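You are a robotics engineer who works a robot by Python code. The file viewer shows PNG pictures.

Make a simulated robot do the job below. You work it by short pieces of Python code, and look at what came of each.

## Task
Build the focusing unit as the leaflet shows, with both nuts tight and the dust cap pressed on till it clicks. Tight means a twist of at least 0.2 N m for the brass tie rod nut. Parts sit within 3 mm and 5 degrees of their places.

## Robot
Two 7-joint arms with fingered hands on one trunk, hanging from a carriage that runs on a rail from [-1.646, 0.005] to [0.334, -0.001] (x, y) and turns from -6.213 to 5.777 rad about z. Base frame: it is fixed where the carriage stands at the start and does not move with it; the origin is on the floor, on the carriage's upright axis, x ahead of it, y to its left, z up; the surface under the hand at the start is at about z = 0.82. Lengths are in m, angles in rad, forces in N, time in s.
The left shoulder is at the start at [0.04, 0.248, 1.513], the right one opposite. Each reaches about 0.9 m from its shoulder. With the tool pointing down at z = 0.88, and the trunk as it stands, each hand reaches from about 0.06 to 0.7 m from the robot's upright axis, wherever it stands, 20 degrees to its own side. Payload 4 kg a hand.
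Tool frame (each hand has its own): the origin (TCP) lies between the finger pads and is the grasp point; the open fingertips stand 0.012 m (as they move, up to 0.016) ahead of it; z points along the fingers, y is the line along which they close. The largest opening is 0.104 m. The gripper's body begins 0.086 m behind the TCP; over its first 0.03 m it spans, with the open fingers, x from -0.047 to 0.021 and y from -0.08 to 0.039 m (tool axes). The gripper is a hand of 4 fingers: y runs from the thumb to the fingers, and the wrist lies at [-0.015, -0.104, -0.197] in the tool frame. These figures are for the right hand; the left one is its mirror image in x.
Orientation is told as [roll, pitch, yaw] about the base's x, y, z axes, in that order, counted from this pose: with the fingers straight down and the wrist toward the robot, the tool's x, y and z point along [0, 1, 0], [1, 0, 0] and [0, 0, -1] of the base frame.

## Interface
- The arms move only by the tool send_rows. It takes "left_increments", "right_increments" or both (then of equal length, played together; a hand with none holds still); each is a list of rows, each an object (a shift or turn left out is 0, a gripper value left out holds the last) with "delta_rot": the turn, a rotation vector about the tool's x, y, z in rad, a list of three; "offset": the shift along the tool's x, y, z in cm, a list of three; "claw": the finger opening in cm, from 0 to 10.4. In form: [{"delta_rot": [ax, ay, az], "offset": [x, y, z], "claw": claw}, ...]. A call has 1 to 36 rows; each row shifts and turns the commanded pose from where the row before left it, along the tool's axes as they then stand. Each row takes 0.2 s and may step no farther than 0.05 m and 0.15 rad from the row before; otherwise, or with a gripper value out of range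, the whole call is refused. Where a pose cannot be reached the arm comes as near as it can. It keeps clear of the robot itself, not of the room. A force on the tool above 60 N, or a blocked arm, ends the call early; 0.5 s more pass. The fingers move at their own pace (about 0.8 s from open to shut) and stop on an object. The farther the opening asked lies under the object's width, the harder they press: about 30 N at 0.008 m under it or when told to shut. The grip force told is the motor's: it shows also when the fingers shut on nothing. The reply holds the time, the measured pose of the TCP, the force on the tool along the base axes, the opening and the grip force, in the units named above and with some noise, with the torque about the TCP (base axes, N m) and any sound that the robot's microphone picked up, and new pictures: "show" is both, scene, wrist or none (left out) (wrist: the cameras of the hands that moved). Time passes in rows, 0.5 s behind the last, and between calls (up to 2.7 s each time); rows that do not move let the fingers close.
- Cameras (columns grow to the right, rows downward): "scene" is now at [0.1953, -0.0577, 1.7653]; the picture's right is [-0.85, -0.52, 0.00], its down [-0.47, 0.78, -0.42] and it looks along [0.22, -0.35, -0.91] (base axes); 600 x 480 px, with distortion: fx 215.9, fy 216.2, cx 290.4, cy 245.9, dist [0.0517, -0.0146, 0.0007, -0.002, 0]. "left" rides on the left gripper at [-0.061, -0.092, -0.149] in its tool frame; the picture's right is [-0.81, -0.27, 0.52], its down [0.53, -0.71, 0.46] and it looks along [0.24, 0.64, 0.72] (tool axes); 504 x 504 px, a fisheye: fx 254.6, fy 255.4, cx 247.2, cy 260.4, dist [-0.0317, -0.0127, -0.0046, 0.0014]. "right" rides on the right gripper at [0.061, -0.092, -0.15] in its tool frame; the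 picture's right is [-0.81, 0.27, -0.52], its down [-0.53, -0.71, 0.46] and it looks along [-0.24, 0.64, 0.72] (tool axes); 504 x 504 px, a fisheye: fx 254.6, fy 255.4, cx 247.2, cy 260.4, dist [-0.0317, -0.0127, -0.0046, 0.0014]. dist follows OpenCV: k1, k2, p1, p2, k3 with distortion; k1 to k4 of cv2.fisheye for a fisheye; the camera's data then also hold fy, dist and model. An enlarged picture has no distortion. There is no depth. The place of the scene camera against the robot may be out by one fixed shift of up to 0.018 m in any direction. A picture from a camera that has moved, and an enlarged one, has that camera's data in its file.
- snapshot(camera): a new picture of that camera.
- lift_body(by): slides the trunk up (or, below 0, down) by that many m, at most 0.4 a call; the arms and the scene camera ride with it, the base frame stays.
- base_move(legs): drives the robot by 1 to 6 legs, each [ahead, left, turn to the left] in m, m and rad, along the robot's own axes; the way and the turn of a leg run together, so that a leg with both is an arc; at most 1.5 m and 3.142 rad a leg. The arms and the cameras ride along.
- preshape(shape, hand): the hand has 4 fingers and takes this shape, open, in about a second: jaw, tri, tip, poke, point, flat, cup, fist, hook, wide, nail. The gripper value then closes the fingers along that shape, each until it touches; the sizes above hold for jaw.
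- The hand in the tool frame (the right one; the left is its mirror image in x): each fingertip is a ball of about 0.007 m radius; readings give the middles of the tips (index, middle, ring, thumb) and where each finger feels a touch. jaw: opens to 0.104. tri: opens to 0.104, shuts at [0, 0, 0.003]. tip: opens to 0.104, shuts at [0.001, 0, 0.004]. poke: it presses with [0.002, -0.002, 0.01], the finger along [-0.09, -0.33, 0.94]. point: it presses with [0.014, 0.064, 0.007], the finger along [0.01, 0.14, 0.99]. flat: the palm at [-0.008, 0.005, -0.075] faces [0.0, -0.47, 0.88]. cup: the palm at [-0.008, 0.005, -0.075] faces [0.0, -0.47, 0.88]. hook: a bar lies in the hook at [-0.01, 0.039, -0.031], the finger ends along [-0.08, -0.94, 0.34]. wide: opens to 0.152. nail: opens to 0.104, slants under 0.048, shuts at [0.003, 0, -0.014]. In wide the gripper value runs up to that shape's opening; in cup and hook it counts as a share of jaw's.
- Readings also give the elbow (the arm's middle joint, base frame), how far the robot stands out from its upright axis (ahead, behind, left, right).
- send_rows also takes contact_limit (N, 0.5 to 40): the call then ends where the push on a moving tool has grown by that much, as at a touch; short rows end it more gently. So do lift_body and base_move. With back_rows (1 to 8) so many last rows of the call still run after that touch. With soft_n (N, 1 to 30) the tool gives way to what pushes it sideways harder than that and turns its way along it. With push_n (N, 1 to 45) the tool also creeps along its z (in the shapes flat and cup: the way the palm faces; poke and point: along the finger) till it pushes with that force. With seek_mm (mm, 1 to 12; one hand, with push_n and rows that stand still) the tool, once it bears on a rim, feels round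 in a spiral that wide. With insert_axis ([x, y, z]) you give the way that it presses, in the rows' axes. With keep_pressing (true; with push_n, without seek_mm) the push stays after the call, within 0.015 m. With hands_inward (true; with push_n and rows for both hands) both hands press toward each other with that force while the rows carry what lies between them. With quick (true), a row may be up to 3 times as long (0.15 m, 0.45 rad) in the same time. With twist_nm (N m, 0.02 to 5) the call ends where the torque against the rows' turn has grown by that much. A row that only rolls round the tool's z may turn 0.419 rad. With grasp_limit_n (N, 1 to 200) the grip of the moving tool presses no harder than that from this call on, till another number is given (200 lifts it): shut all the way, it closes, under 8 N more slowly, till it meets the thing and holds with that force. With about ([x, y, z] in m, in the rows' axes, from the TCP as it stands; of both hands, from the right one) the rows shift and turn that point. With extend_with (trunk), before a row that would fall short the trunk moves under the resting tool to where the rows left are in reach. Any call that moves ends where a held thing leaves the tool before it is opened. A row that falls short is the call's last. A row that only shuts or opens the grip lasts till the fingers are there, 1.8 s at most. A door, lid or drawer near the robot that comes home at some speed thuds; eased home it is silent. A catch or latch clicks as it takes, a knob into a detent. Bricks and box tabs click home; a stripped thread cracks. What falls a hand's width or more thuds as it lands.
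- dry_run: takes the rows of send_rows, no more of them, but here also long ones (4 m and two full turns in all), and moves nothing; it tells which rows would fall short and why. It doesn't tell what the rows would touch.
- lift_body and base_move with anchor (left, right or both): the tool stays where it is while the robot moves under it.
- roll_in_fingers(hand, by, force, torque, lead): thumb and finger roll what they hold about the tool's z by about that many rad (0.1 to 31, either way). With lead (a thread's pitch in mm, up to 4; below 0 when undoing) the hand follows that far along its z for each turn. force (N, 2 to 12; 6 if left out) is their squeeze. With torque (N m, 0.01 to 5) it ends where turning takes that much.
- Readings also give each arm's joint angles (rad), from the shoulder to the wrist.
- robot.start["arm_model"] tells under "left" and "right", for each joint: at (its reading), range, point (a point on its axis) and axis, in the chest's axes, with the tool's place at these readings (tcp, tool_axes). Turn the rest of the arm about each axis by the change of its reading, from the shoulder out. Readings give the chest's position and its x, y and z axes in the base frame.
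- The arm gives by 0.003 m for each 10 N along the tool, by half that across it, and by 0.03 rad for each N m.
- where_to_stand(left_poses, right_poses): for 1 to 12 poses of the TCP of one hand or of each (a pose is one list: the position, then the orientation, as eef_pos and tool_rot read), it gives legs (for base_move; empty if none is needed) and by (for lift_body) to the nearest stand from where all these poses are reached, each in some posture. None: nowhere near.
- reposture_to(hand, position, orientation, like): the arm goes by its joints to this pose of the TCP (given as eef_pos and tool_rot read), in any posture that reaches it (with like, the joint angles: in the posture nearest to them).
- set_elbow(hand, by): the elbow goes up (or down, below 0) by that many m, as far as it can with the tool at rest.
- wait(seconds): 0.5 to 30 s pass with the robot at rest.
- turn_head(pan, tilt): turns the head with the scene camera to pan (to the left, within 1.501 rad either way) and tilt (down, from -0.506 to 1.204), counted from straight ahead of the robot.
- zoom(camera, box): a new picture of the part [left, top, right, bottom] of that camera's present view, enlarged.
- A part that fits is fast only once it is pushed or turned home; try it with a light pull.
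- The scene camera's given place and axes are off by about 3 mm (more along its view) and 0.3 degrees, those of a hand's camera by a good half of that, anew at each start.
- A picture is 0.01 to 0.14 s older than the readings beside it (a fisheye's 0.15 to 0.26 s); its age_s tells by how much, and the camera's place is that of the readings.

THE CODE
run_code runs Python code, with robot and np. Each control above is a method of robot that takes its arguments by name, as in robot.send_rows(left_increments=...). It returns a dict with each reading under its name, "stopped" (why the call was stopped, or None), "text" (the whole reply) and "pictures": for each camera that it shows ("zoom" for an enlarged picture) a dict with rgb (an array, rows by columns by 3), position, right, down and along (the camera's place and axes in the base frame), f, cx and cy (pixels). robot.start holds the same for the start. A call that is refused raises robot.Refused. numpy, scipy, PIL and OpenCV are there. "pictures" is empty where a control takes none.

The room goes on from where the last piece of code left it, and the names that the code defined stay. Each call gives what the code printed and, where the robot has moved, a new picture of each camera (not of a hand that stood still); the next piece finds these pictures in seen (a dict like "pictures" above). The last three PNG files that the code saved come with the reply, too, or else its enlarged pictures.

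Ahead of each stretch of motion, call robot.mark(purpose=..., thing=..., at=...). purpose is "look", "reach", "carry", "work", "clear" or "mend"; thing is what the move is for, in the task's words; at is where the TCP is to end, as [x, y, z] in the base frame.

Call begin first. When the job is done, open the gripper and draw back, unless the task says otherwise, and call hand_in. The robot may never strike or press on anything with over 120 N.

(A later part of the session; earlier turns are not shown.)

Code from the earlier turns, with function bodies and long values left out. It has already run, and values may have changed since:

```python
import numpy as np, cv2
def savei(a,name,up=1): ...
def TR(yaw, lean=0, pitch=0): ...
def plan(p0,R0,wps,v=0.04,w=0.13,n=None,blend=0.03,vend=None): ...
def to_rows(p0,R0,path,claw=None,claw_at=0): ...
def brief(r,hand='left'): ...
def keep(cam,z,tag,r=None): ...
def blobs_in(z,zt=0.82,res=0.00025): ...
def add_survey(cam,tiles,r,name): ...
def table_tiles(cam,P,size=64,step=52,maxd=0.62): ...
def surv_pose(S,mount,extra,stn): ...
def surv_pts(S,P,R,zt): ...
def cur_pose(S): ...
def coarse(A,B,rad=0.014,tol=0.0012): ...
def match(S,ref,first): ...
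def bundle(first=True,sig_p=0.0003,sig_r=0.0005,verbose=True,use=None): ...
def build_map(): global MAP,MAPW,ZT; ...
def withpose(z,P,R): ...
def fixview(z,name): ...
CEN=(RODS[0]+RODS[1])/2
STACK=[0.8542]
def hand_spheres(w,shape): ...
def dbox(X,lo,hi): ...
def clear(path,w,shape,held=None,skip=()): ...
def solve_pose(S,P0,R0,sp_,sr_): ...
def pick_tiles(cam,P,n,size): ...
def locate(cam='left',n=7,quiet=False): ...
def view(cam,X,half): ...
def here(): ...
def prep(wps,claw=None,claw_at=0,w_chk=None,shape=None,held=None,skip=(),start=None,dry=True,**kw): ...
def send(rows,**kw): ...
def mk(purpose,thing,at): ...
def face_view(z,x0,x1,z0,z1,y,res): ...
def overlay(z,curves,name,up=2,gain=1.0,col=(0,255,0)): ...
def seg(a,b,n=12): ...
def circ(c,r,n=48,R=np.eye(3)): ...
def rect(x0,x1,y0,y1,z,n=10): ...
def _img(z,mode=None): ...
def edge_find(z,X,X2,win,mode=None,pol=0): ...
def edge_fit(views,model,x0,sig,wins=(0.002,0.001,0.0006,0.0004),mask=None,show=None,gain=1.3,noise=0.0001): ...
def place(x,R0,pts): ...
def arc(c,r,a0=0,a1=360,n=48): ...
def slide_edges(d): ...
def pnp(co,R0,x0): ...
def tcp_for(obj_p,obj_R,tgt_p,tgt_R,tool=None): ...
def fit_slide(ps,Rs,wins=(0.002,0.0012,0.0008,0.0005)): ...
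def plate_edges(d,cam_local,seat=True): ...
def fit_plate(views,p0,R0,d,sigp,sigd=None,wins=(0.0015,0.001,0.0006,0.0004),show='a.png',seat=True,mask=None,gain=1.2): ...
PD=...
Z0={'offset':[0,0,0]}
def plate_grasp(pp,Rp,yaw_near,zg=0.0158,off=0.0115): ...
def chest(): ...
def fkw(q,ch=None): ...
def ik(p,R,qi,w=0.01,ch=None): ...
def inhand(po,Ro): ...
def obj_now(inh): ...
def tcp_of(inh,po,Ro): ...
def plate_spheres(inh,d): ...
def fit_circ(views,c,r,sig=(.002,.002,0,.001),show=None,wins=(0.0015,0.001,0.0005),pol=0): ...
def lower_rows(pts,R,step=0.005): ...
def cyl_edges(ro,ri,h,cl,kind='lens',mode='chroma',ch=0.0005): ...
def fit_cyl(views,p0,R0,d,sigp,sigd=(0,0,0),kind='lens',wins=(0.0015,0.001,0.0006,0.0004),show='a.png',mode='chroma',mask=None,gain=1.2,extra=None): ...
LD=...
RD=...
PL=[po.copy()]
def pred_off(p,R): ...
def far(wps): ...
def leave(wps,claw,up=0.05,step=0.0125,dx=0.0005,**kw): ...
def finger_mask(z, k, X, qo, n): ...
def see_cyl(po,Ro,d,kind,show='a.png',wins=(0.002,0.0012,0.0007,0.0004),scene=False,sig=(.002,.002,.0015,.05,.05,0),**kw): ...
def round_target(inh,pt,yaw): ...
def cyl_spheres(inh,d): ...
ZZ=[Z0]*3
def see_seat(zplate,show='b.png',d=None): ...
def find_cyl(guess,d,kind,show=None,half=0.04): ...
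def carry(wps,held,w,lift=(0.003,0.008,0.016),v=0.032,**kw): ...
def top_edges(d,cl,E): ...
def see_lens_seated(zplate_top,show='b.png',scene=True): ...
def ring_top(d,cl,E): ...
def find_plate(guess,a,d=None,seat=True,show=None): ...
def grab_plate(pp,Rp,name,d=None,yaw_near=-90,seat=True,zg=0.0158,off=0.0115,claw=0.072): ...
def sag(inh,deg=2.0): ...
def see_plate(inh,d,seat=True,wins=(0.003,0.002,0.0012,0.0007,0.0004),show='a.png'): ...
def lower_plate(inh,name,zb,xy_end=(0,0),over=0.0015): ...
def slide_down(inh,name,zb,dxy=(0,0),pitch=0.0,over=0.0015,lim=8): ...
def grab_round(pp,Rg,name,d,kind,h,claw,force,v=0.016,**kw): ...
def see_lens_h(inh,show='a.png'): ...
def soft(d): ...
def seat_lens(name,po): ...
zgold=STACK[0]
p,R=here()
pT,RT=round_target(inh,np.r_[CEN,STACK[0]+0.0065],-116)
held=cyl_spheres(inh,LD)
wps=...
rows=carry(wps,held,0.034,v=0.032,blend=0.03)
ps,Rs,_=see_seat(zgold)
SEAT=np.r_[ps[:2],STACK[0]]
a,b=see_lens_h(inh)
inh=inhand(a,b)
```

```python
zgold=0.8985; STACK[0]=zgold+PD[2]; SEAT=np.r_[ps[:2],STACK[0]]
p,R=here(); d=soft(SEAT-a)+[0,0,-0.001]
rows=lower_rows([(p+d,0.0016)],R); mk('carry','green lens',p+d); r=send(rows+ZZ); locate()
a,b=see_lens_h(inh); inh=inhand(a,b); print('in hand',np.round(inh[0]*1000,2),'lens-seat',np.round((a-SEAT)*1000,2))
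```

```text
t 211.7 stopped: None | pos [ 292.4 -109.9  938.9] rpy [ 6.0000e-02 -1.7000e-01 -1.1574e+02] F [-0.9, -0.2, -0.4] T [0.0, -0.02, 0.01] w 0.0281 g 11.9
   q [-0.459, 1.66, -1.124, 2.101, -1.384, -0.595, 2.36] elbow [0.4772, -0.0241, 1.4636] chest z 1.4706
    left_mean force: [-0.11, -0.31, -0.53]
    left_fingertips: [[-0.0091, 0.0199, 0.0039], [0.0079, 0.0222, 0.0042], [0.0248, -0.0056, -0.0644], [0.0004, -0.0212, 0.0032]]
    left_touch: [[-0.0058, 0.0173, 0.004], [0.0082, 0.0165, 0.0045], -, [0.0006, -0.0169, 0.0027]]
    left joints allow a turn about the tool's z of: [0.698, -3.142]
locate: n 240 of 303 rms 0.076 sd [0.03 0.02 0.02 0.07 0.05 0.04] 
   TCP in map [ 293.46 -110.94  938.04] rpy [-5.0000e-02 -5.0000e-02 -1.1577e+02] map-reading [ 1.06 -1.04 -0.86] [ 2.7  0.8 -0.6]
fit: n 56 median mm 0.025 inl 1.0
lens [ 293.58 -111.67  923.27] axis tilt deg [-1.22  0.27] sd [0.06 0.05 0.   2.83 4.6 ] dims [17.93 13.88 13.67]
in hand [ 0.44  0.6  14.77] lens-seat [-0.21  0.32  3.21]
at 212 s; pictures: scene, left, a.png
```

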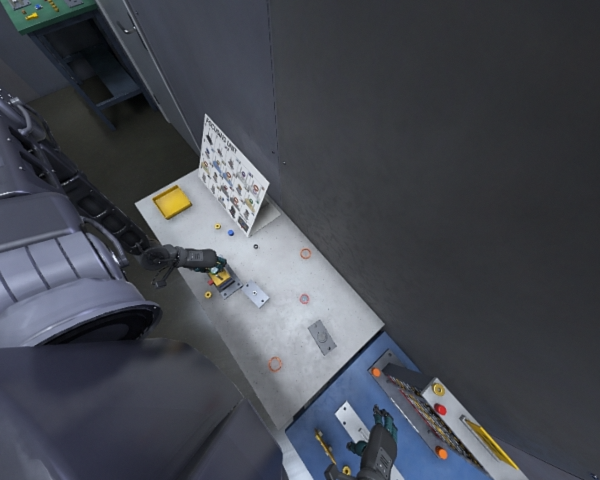

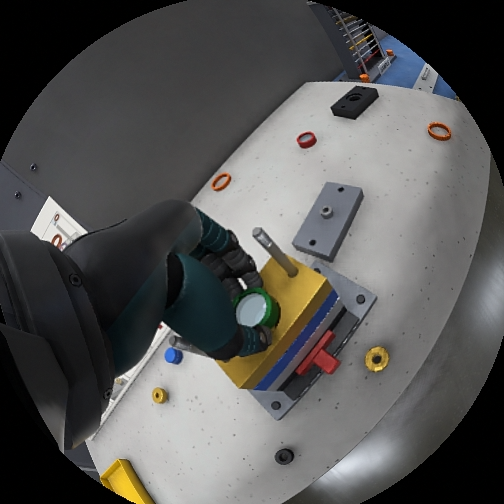

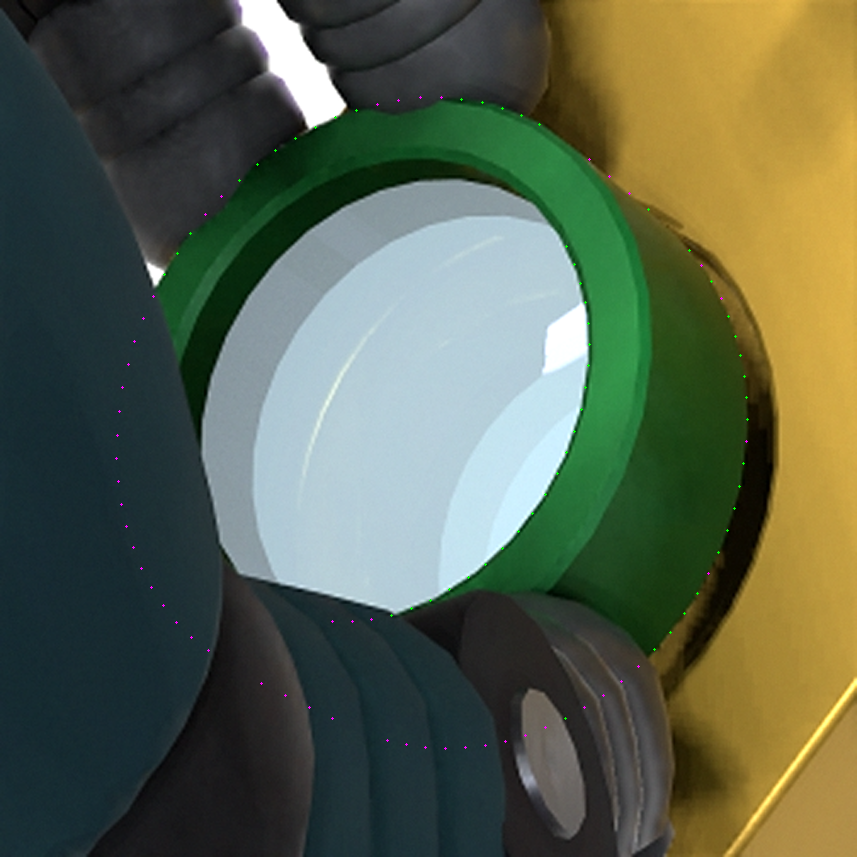

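```python
seat_lens('green lens',a)
pR=find_cyl((-0.098,-0.087),RD,'ring',show='a.png')
```

```text
t 213.9 stopped: stopped in row 9 (left hand): the force on the tool changed by as much as was asked; the commanded pose now lies on the row's line, as far along as the tool got | pos [ 292.1 -110.2  931.3] rpy [-6.0000e-02 -1.7000e-01 -1.1574e+02] F [0.1, 0.5, 1.4] T [0.01, -0.02, -0.02] w 0.0278 g 12.1
   q [-0.456, 1.642, -1.119, 2.084, -1.388, -0.585, 2.358] elbow [0.4759, -0.0213, 1.4575] chest z 1.4705
    left_fingertips: [[-0.0091, 0.0199, 0.0039], [0.0079, 0.0222, 0.0042], [0.0248, -0.0056, -0.0644], [0.0004, -0.0235, 0.0035]]
    left_touch: [[-0.0069, 0.0173, 0.0048], [0.0074, 0.0171, 0.0032], -, [0.0007, -0.0174, 0.0026]]
    left joints allow a turn about the tool's z of: [0.698, -3.142]
    stopped in row 9 (left hand): the force on the tool changed by as much as was asked; the commanded pose now lies on the row's line, as far along as the tool got
locate: n 205 of 261 rms 0.075 sd [0.03 0.02 0.02 0.07 0.05 0.05] 
   TCP in map [ 293.73 -112.11  932.56] rpy [-6.0000e-02 -7.0000e-02 -1.1578e+02] map-reading [ 1.63 -1.91  1.26] [ 1.7 -0.7 -0.7]
by the hand: lens off (mm) [ 0.05 -0.86 -2.27]
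fit: n 117 median mm 0.044 inl 1.0
ring [-96.73 -86.39 820.56] axis tilt deg [0. 0.] sd [0.02 0.02 0.   0.   0.  ] dims [22.45 18.5   8.91]
at 214 s; pictures: scene, left, b.png, a.png
```

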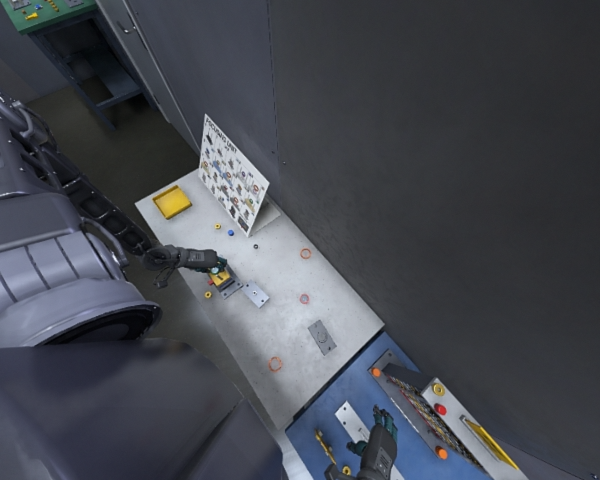

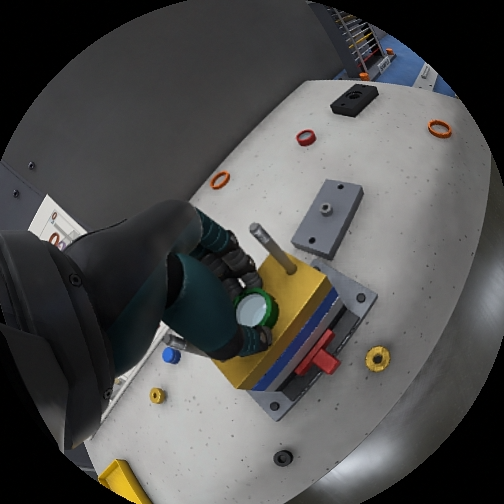

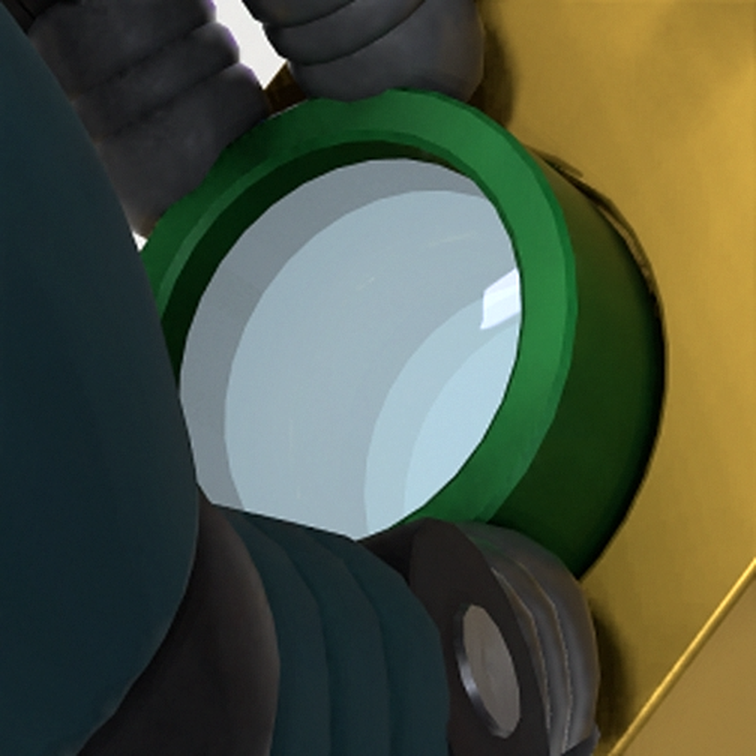

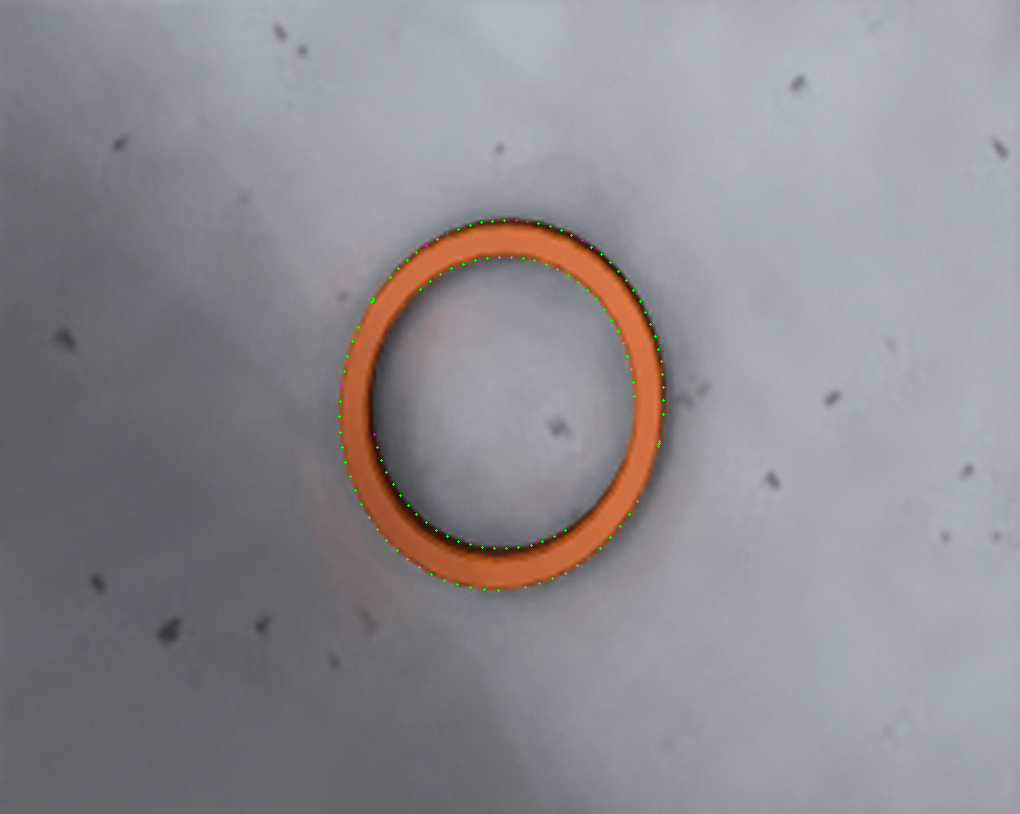

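```python
Rg=TR(-116,0.4,-1.6); pg=np.r_[pR[:2],ZT+0.0116]
rows=leave([(np.array([-0.006,0,0.075]),None),(np.r_[0.19,-0.11,1.008],TR(-116)),(pg+[0.03,-0.002,0.07],Rg),(pg+[0,0,0.024],Rg)],0.058,up=0.04,dx=-0.0005,blend=0.03)
print(robot.dry_run(left_increments=rows+[{'offset':[0,0,2.5]}])['text'][:400])
```

```text
rows 20 {'rodA': (np.float64(3.8), 0.0, 36), 'rodB': (np.float64(22.3), 0.0, 19), 'stack': (np.float64(2.7), 0.0, 29), 'table': (np.float64(26.0), 18.0, 25)} every row is in reach
every row is in reach
left fingertips at the last pose, as now bent (base frame): [[-0.116, -0.101, 0.827], [-0.101, -0.109, 0.828], [-0.073, -0.091, 0.896], [-0.088, -0.066, 0.827]]
at 214 s; pictures: scene
```

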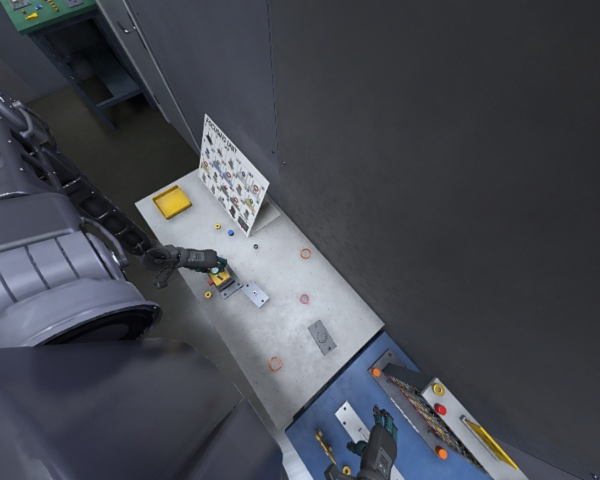

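```python
Rg=TR(-116,0.4,-1.2)
rows=leave([(np.array([-0.006,0,0.075]),None),(np.r_[0.19,-0.11,1.008],TR(-116)),(pg+[0.03,-0.002,0.07],Rg),(pg+[0,0,0.022],Rg)],0.056,up=0.04,dx=-0.0005,blend=0.03)
mk('clear','green lens',[0.287,-0.112,1.008]); r=send(rows[:7])
mk('reach','orange ring',pg); r=send(rows[7:]+[Z0,Z0]); locate()
a,b=see_cyl(pR,np.eye(3),RD,'ring',sig=(.002,.002,0,0,0,0)); pR=a
z=view('scene',[*CEN,0.92],0.06); savei(np.clip(np.asarray(z['rgb'])*1.1,0,255),'b.png',1.3)
```

```text
rows 20 {'rodA': (np.float64(3.8), 0.0, 36), 'rodB': (np.float64(21.8), 6.25, 29), 'stack': (np.float64(2.6), 0.0, 29), 'table': (np.float64(24.3), 18.0, 25)} every row is in reach
t 216.6 stopped: None | pos [ 288.  -111.   990.7] rpy [ 6.0000e-02 -6.0000e-02 -1.1574e+02] F [0.4, 0.1, 1.2] T [0.02, 0.02, 0.02] w 0.0565 g 0.0
   q [-0.456, 1.84, -1.162, 2.267, -1.36, -0.665, 2.379] elbow [0.4766, -0.0481, 1.5155] chest z 1.4705
    left_fingertips: [[-0.0093, 0.0347, 0.0045], [0.0077, 0.0347, 0.0034], [0.0248, -0.0066, -0.0558], [0.0003, -0.0356, 0.0034]]
    left joints allow a turn about the tool's z of: [1.745, -2.793]
t 219.7 stopped: None | pos [-100.   -84.7  854.7] rpy [   0.29   -0.97 -116.25] F [-0.5, 0.7, -0.5] T [-0.01, -0.01, -0.01] w 0.0565 g 0.1
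   q [-0.368, 0.504, -1.272, 1.827, -0.871, -0.902, 1.19] elbow [0.2736, 0.078, 1.1878] chest z 1.4707
    left_mean force: [0.03, 0.06, 0.0]
    left_fingertips: [[-0.0093, 0.0347, 0.0045], [0.0077, 0.0347, 0.0034], [0.0248, -0.0066, -0.0558], [0.0003, -0.0356, 0.0034]]
    left joints allow a turn about the tool's z of: [3.84, -1.571]
locate: n 49 of 59 rms 0.062 sd [0.11 0.08 0.1  0.39 0.3  0.28] 
   TCP in map [-96.79 -87.18 855.08] rpy [   0.29   -0.96 -116.16] map-reading [ 3.21 -2.48  0.38] [ 0.2 -0.2  1.6]
fit: n 99 median mm 0.027 inl 0.99
ring [-96.72 -86.45 820.56] axis tilt deg [0. 0.] sd [0.02 0.02 0.   0.   0.  ] dims [22.45 18.5   8.91]
at 220 s; pictures: scene, left, a.png, b.png
```

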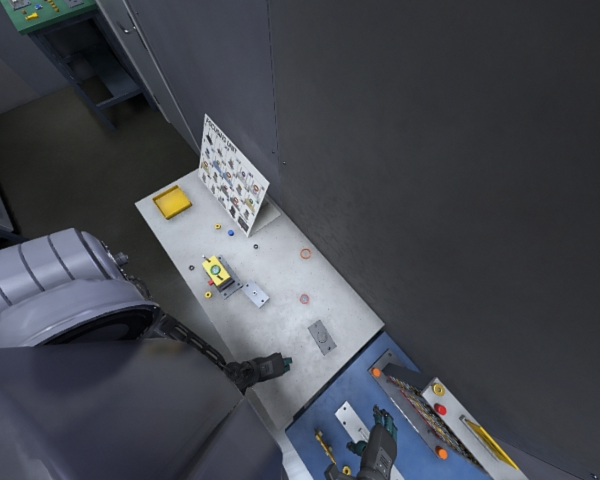

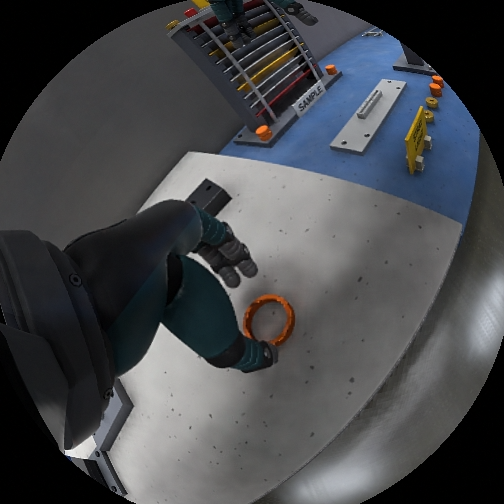

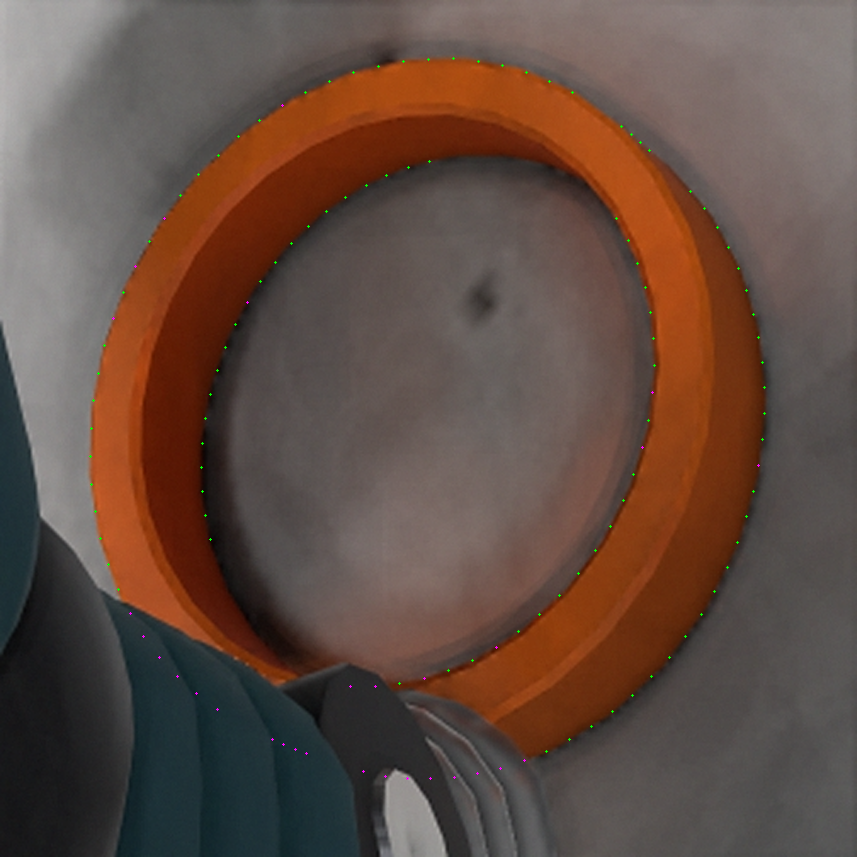

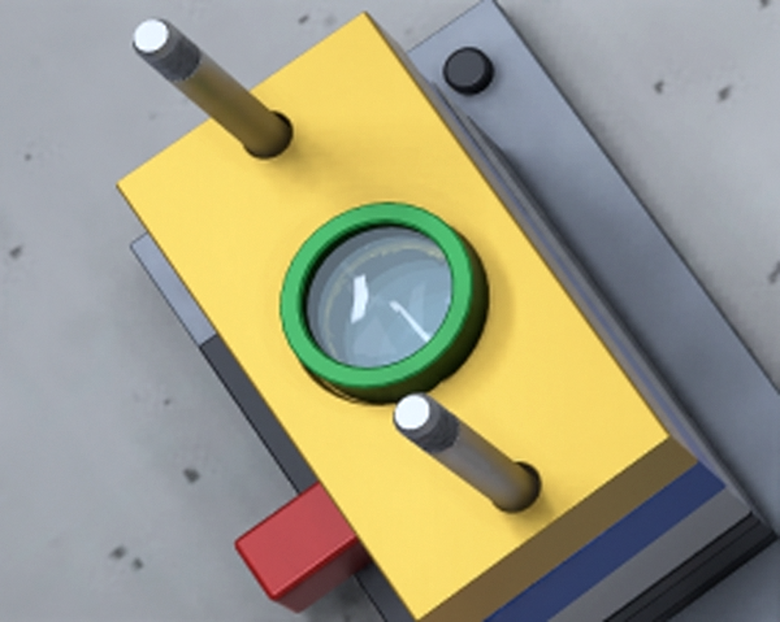

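```python
z=view('scene',[*CEN,0.924],0.03)
p0=np.r_[SEAT[:2]+[0,-0.003],STACK[0]-0.002]
def ex(d,cl,E): return E
a1,b1,_=fit_cyl([z],p0,np.eye(3),LD,[.003,.003,.002,.1,.1,0],kind='lens',wins=(0.003,0.002,0.0012,0.0008,0.0005),show='a.png')
print(np.round((a1-SEAT)*1000,2))
overlay(z,[arc(SEAT,PD[5],n=60),arc(SEAT+[0,0,0.009],LD[0],n=60)],'b.png',up=2,col=(255,0,0))
```

```text
fit: n 66 median mm 0.029 inl 0.95
lens [ 296.44 -112.07  910.08] axis tilt deg [-0.57 -0.32] sd [0.61 0.19 1.3  6.92 5.73] dims [17.93 13.88 13.67]
[ 2.65 -0.08 -9.99]
at 220 s; pictures: a.png, b.png
```

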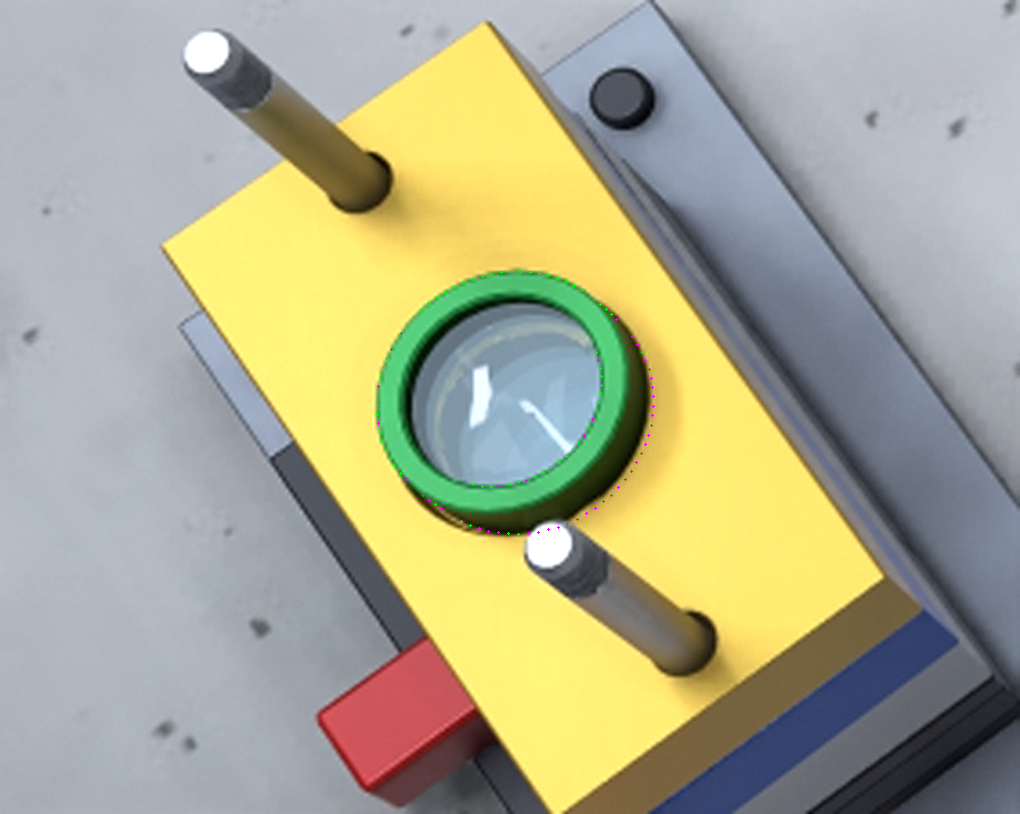

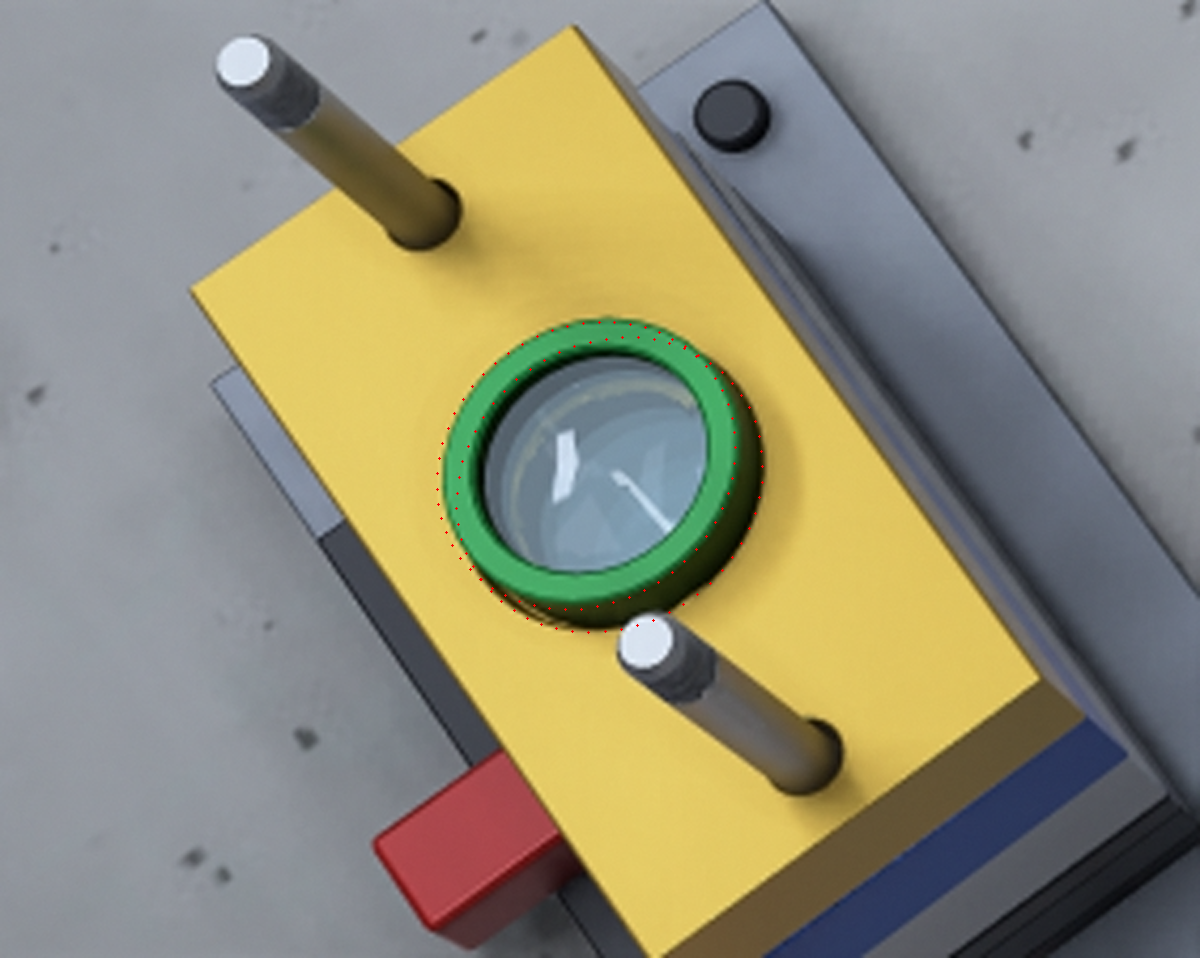

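```python
def ring_down(pR,Rg,name='orange ring'):
    pg=np.r_[pR[:2],ZT+0.0100]-(Rg@[0,0.0004,0])*[1,1,0]; p,R=here()
    pm=pg.copy(); pm[:2]=p[:2]+soft(pg-p)[:2]
    rows=lower_rows([(pm+[0,0,0.009],0.005),(pm+[0,0,0.004],0.003),(pm-[0,0,0.0015],0.0013)],Rg)
    mk('reach',name,pg); r=send(rows+ZZ,contact_limit=2.5); locate()
    p,R=here(); print('tcp-pg',np.round((p-pg)*1000,2))
    a,b=see_cyl(pR,np.eye(3),RD,'ring',sig=(.002,.002,0.0003,0,0,0)); return a
def ring_close(a):
    r=send([{'claw':0.0},Z0,Z0,Z0,Z0],grasp_limit_n=6); locate()
    a,b=see_cyl(a,np.eye(3),RD,'ring',wins=(0.003,0.002,0.0012,0.0007,0.0004),sig=(.002,.002,.0004,.02,.02,0)); inh=inhand(a,b); print('in hand',np.round(inh[0]*1000,2)); return a,inh
a=ring_down(pR,Rg)
```

```text
t 221.9 stopped: stopped in row 9 (left hand): the force on the tool changed by as much as was asked; the commanded pose now lies on the row's line, as far along as the tool got | pos [-97.9 -85.1 833.4] rpy [   0.57   -1.49 -116.25] F [-0.2, -0.3, -0.2] T [0.0, 0.01, 0.03] w 0.0565 g 0.0
   q [-0.363, 0.48, -1.265, 1.745, -0.918, -0.859, 1.246] elbow [0.2706, 0.0771, 1.1828] chest z 1.4707
    left_fingertips: [[-0.0093, 0.0347, 0.0045], [0.0077, 0.0347, 0.0034], [0.0248, -0.0066, -0.0558], [0.0003, -0.0356, 0.0034]]
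    left joints allow a turn about the tool's z of: [1.92, -1.571]
    stopped in row 9 (left hand): the force on the tool changed by as much as was asked; the commanded pose now lies on the row's line, as far along as the tool got
locate: n 41 of 50 rms 0.053 sd [0.13 0.09 0.12 0.51 0.33 0.35] 
   TCP in map [-95.58 -86.88 833.88] rpy [   0.61   -1.49 -116.1 ] map-reading [ 2.32 -1.78  0.48] [-0.2 -0.6  2.7]
tcp-pg [ 0.97 -0.79  3.32]
fit: n 92 median mm 0.024 inl 0.99
ring [-96.74 -86.5  820.58] axis tilt deg [0. 0.] sd [0.02 0.08 0.11 0.   0.  ] dims [22.45 18.5   8.91]
at 222 s; pictures: scene, left, a.png
```

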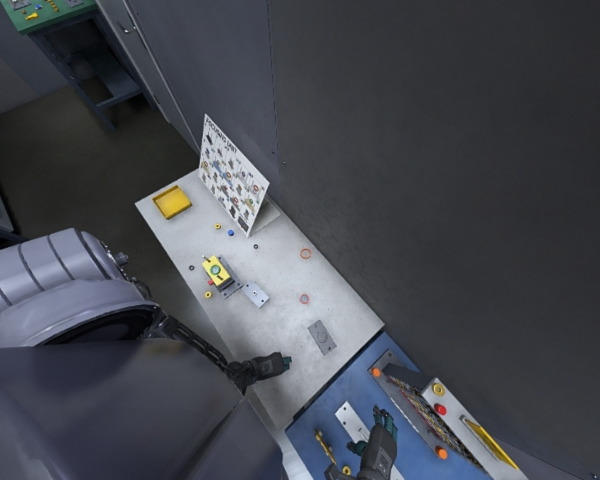

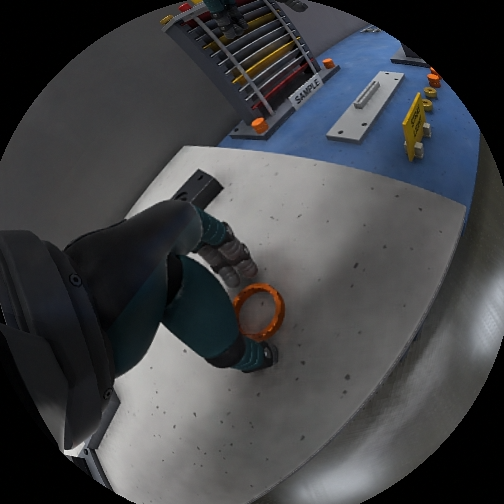

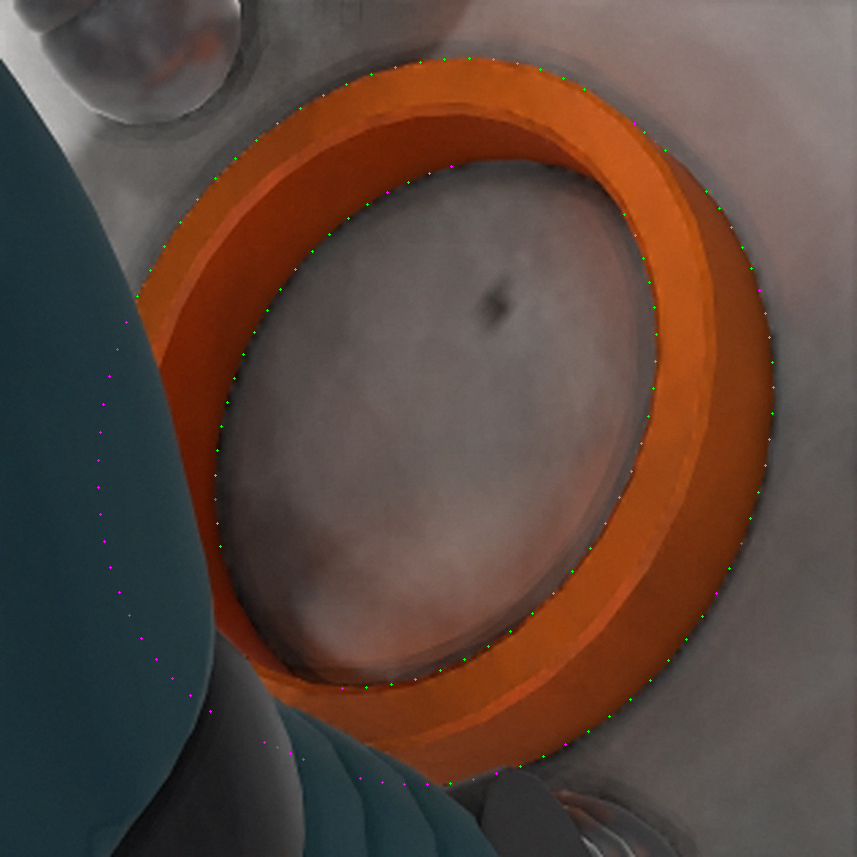

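```python
p,R=here(); d=R.T@np.array([-0.0006,0.0005,0])
rows=[{'offset':list(d*100)},Z0,Z0,Z0,{'claw':0.0},Z0,Z0,Z0,Z0]
mk('reach','orange ring',p+[0,0,-0.001]); r=send(rows,push_n=3.5,grasp_limit_n=6); locate()
a,b=see_cyl(a,np.eye(3),RD,'ring',wins=(0.003,0.002,0.0012,0.0007,0.0004),sig=(.002,.002,.0004,.02,.02,0)); inh=inhand(a,b); print('in hand',np.round(inh[0]*1000,2))
```

```text
t 225.0 stopped: None | pos [-98.6 -83.8 833.7] rpy [   0.52   -1.26 -115.79] F [1.2, 0.2, 3.1] T [0.1, -0.06, -0.01] w 0.036 g 5.9
   q [-0.367, 0.476, -1.262, 1.744, -0.916, -0.864, 1.248] elbow [0.2698, 0.0791, 1.184] chest z 1.4707
    left_mean force: [0.34, 0.7, 3.55]
    left_fingertips: [[-0.0092, 0.0214, 0.0038], [0.009, 0.0229, 0.0041], [0.0253, -0.0063, -0.0641], [-0.0006, -0.0308, 0.0028]]
    left_touch: [[-0.0069, 0.0169, 0.0034], [0.0082, 0.0174, 0.0042], -, [0.0004, -0.0287, 0.0062]]
    left joints allow a turn about the tool's z of: [1.92, -1.571]
locate: n 41 of 50 rms 0.053 sd [0.12 0.09 0.11 0.48 0.28 0.34] 
   TCP in map [-95.97 -86.01 833.58] rpy [   0.51   -1.28 -115.67] map-reading [ 2.63 -2.21 -0.12] [-0.3  0.3  2.2]
fit: n 78 median mm 0.024 inl 1.0
ring [-94.57 -82.64 820.71] axis tilt deg [0.32 0.02] sd [0.03 0.18 0.25 2.46 3.11] dims [22.45 18.5   8.91]
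in hand [-0.31 -3.93 12.78]
at 225 s; pictures: scene, left, a.png
```

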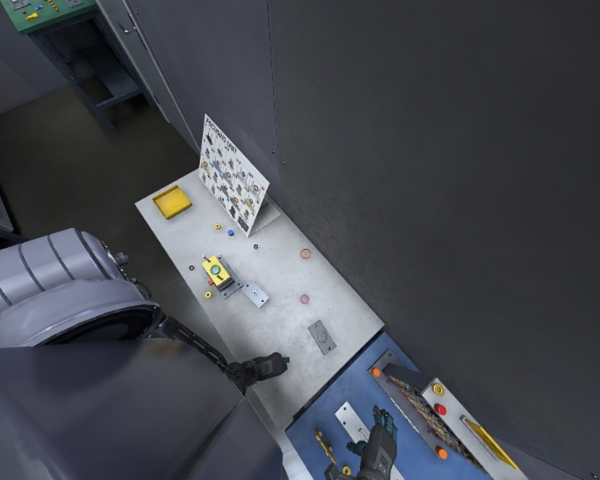

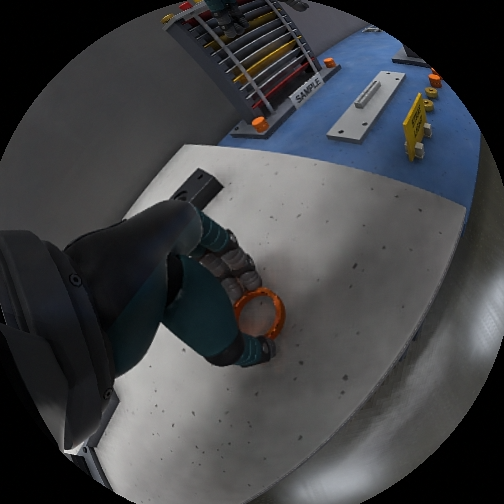

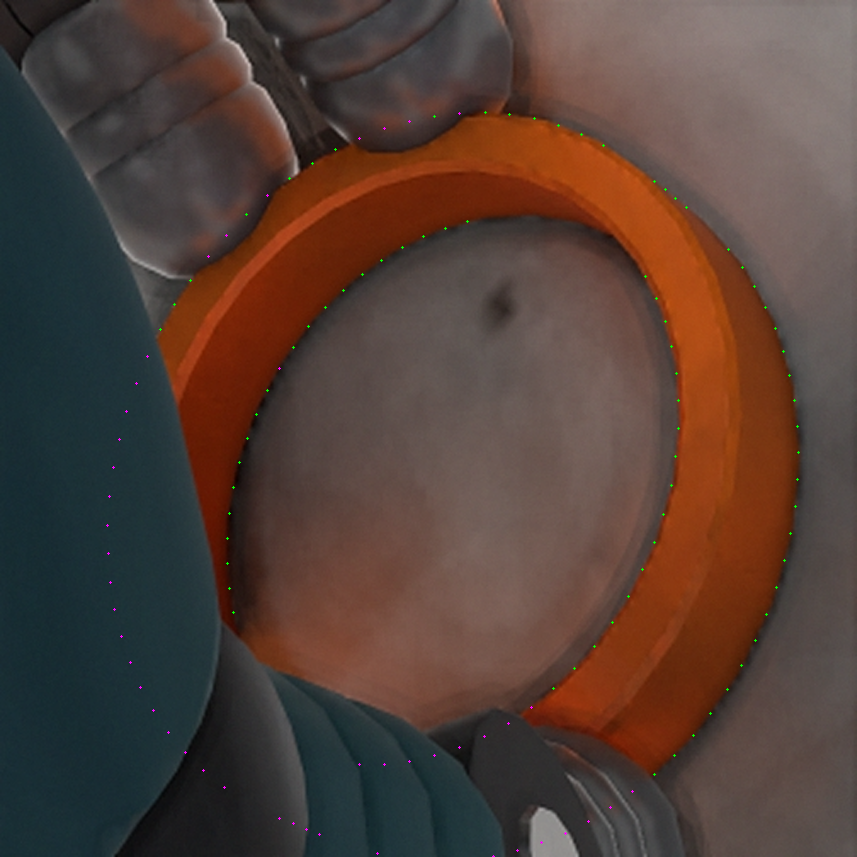

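```python
p,R=here(); mk('reach','orange ring',p-[0,0,0.001])
r=send([{'delta_rot':[0.009,0,0]},{'delta_rot':[0.009,0,0]},Z0,Z0,Z0],push_n=8,grasp_limit_n=1.5,about=[0,-0.031,0.012])
r=send([{'claw':0.0},Z0,Z0],grasp_limit_n=6); locate()
a,b=see_cyl(a,np.eye(3),RD,'ring',wins=(0.003,0.002,0.0012,0.0007,0.0004),sig=(.002,.002,.0004,.02,.02,0)); inh=inhand(a,b); print('in hand',np.round(inh[0]*1000,2))
```

```text
t 226.5 stopped: None | pos [-99.3 -84.  831.2] rpy [   0.4    -0.23 -115.74] F [-0.1, -0.5, 7.1] T [0.07, -0.03, 0.01] w 0.0363 g 1.2
   q [-0.363, 0.471, -1.258, 1.745, -0.885, -0.869, 1.223] elbow [0.269, 0.0777, 1.1858] chest z 1.4707
    left_mean force: [0.47, 0.09, 7.43]
    left_fingertips: [[-0.0095, 0.0208, 0.0037], [0.009, 0.0229, 0.0041], [0.0254, -0.0059, -0.0585], [0.0006, -0.0324, 0.0027]]
    left_touch: [[-0.0105, 0.0188, 0.0076], [0.0087, 0.0171, 0.0043], -, [-0.0009, -0.0321, 0.008]]
    left joints allow a turn about the tool's z of: [1.92, -1.396]
t 227.6 stopped: None | pos [-99.5 -84.  831.1] rpy [ 4.0000e-01 -6.0000e-02 -1.1574e+02] F [0.5, 1.3, 9.3] T [0.25, -0.08, 0.02] w 0.0358 g 5.8
   q [-0.361, 0.471, -1.258, 1.745, -0.878, -0.869, 1.216] elbow [0.2673, 0.0761, 1.1828] chest z 1.4707
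    left_mean force: [0.89, 0.73, 9.17]
    left_fingertips: [[-0.0095, 0.0208, 0.0037], [0.0094, 0.0216, 0.0043], [0.0249, -0.0056, -0.0635], [0.0006, -0.0324, 0.0027]]
    left_touch: [[-0.0081, 0.0172, 0.0061], [0.0081, 0.0169, 0.0038], -, [-0.0015, -0.0323, 0.0072]]
    left joints allow a turn about the tool's z of: [1.92, -1.396]
locate: n 42 of 52 rms 0.055 sd [0.13 0.1  0.11 0.51 0.33 0.35] 
   TCP in map [-96.66 -86.93 832.99] rpy [   0.4    -0.13 -115.67] map-reading [ 2.84 -2.93  1.89] [-1.2  0.6  1.3]
fit: n 72 median mm 0.028 inl 0.99
ring [-94.85 -82.97 820.63] axis tilt deg [ 0.17 -0.02] sd [0.03 0.18 0.26 2.52 3.44] dims [22.45 18.5   8.91]
in hand [-0.16 -4.39 12.35]
at 228 s; pictures: scene, a.png
```

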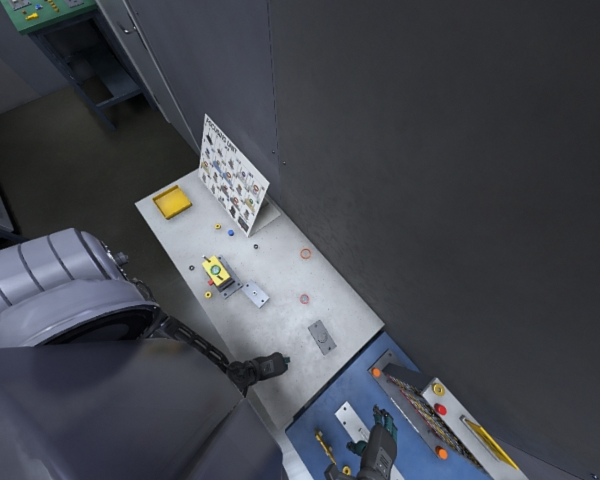

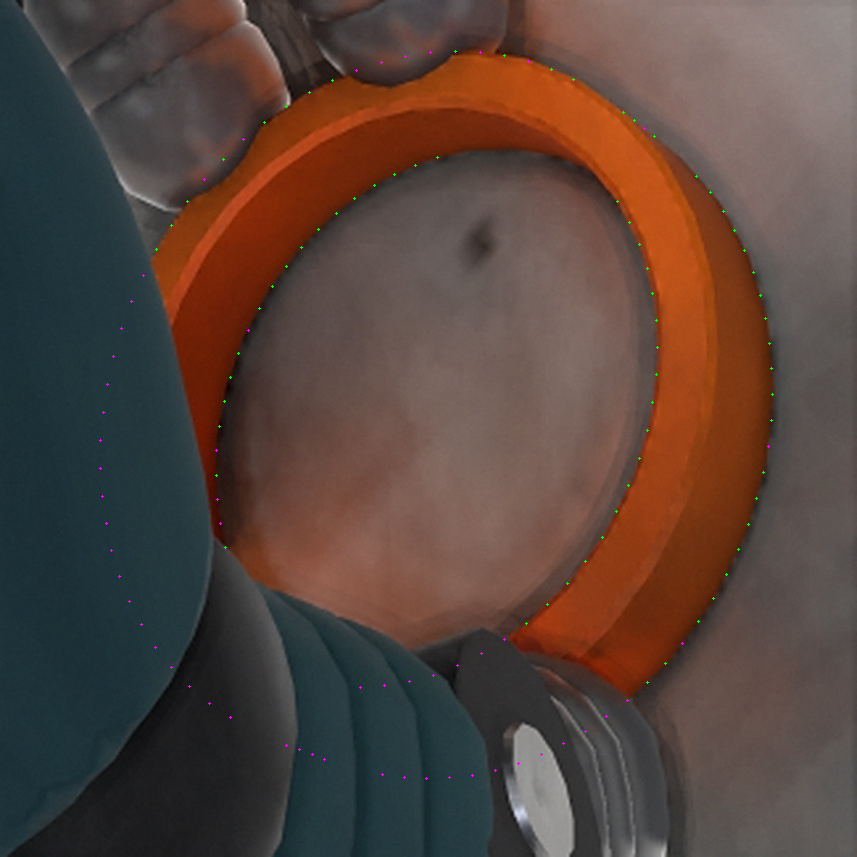

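```python
pT,RT=round_target(inh,np.r_[SEAT[:2],STACK[0]+0.017],-116)
p,R=here(); rows=to_rows(p,R,[(p+[0,0,h],R) for h in (0.002,0.005,0.011,0.021)])
mk('carry','orange ring',pT); r=send(rows+[Z0,Z0]); locate()
for i in range(2):
    a,b=obj_now(inh); a,b=see_cyl(a,b,RD,'ring',wins=(0.003,0.002,0.0012,0.0007,0.0004),sig=(.002,.002,.0015,.05,.05,0)); inh=inhand(a,b); print('in hand',np.round(inh[0]*1000,2))
```

```text
t 228.9 stopped: None | pos [-99.9 -85.8 848.3] rpy [   0.29   -0.17 -115.74] F [-0.4, -0.1, 0.1] T [0.01, 0.01, 0.02] w 0.0355 g 4.3
   q [-0.375, 0.492, -1.257, 1.812, -0.857, -0.899, 1.178] elbow [0.2718, 0.0784, 1.1872] chest z 1.4707
    left_mean force: [0.11, 0.27, 0.16]
    left_fingertips: [[-0.009, 0.0216, 0.004], [0.0088, 0.0228, 0.0035], [0.0246, -0.0046, -0.0624], [-0.0005, -0.0309, 0.0034]]
    left_touch: [[-0.0069, 0.0181, 0.0039], [0.0081, 0.0164, 0.0038], -, [0.001, -0.0265, 0.0023]]
    left joints allow a turn about the tool's z of: [1.92, -1.571]
locate: n 48 of 58 rms 0.069 sd [0.11 0.1  0.12 0.5  0.29 0.3 ] 
   TCP in map [-96.31 -87.45 849.6 ] rpy [ 3.200e-01 -8.000e-02 -1.157e+02] map-reading [ 3.59 -1.65  1.3 ] [ 1.2 -1.3  0.7]
fit: n 77 median mm 0.02 inl 0.99
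ring [-94.75 -83.89 837.  ] axis tilt deg [-1.23 -0.08] sd [0.03 0.23 0.33 2.83 3.53] dims [22.45 18.5   8.91]
in hand [-0.21 -3.9  12.59]
fit: n 78 median mm 0.029 inl 0.99
ring [-94.77 -83.77 837.09] axis tilt deg [-1.19 -0.06] sd [0.03 0.2  0.29 2.72 3.38] dims [22.45 18.5   8.91]
in hand [-0.28 -4.   12.5 ]
at 229 s; pictures: scene, left, a.png
```

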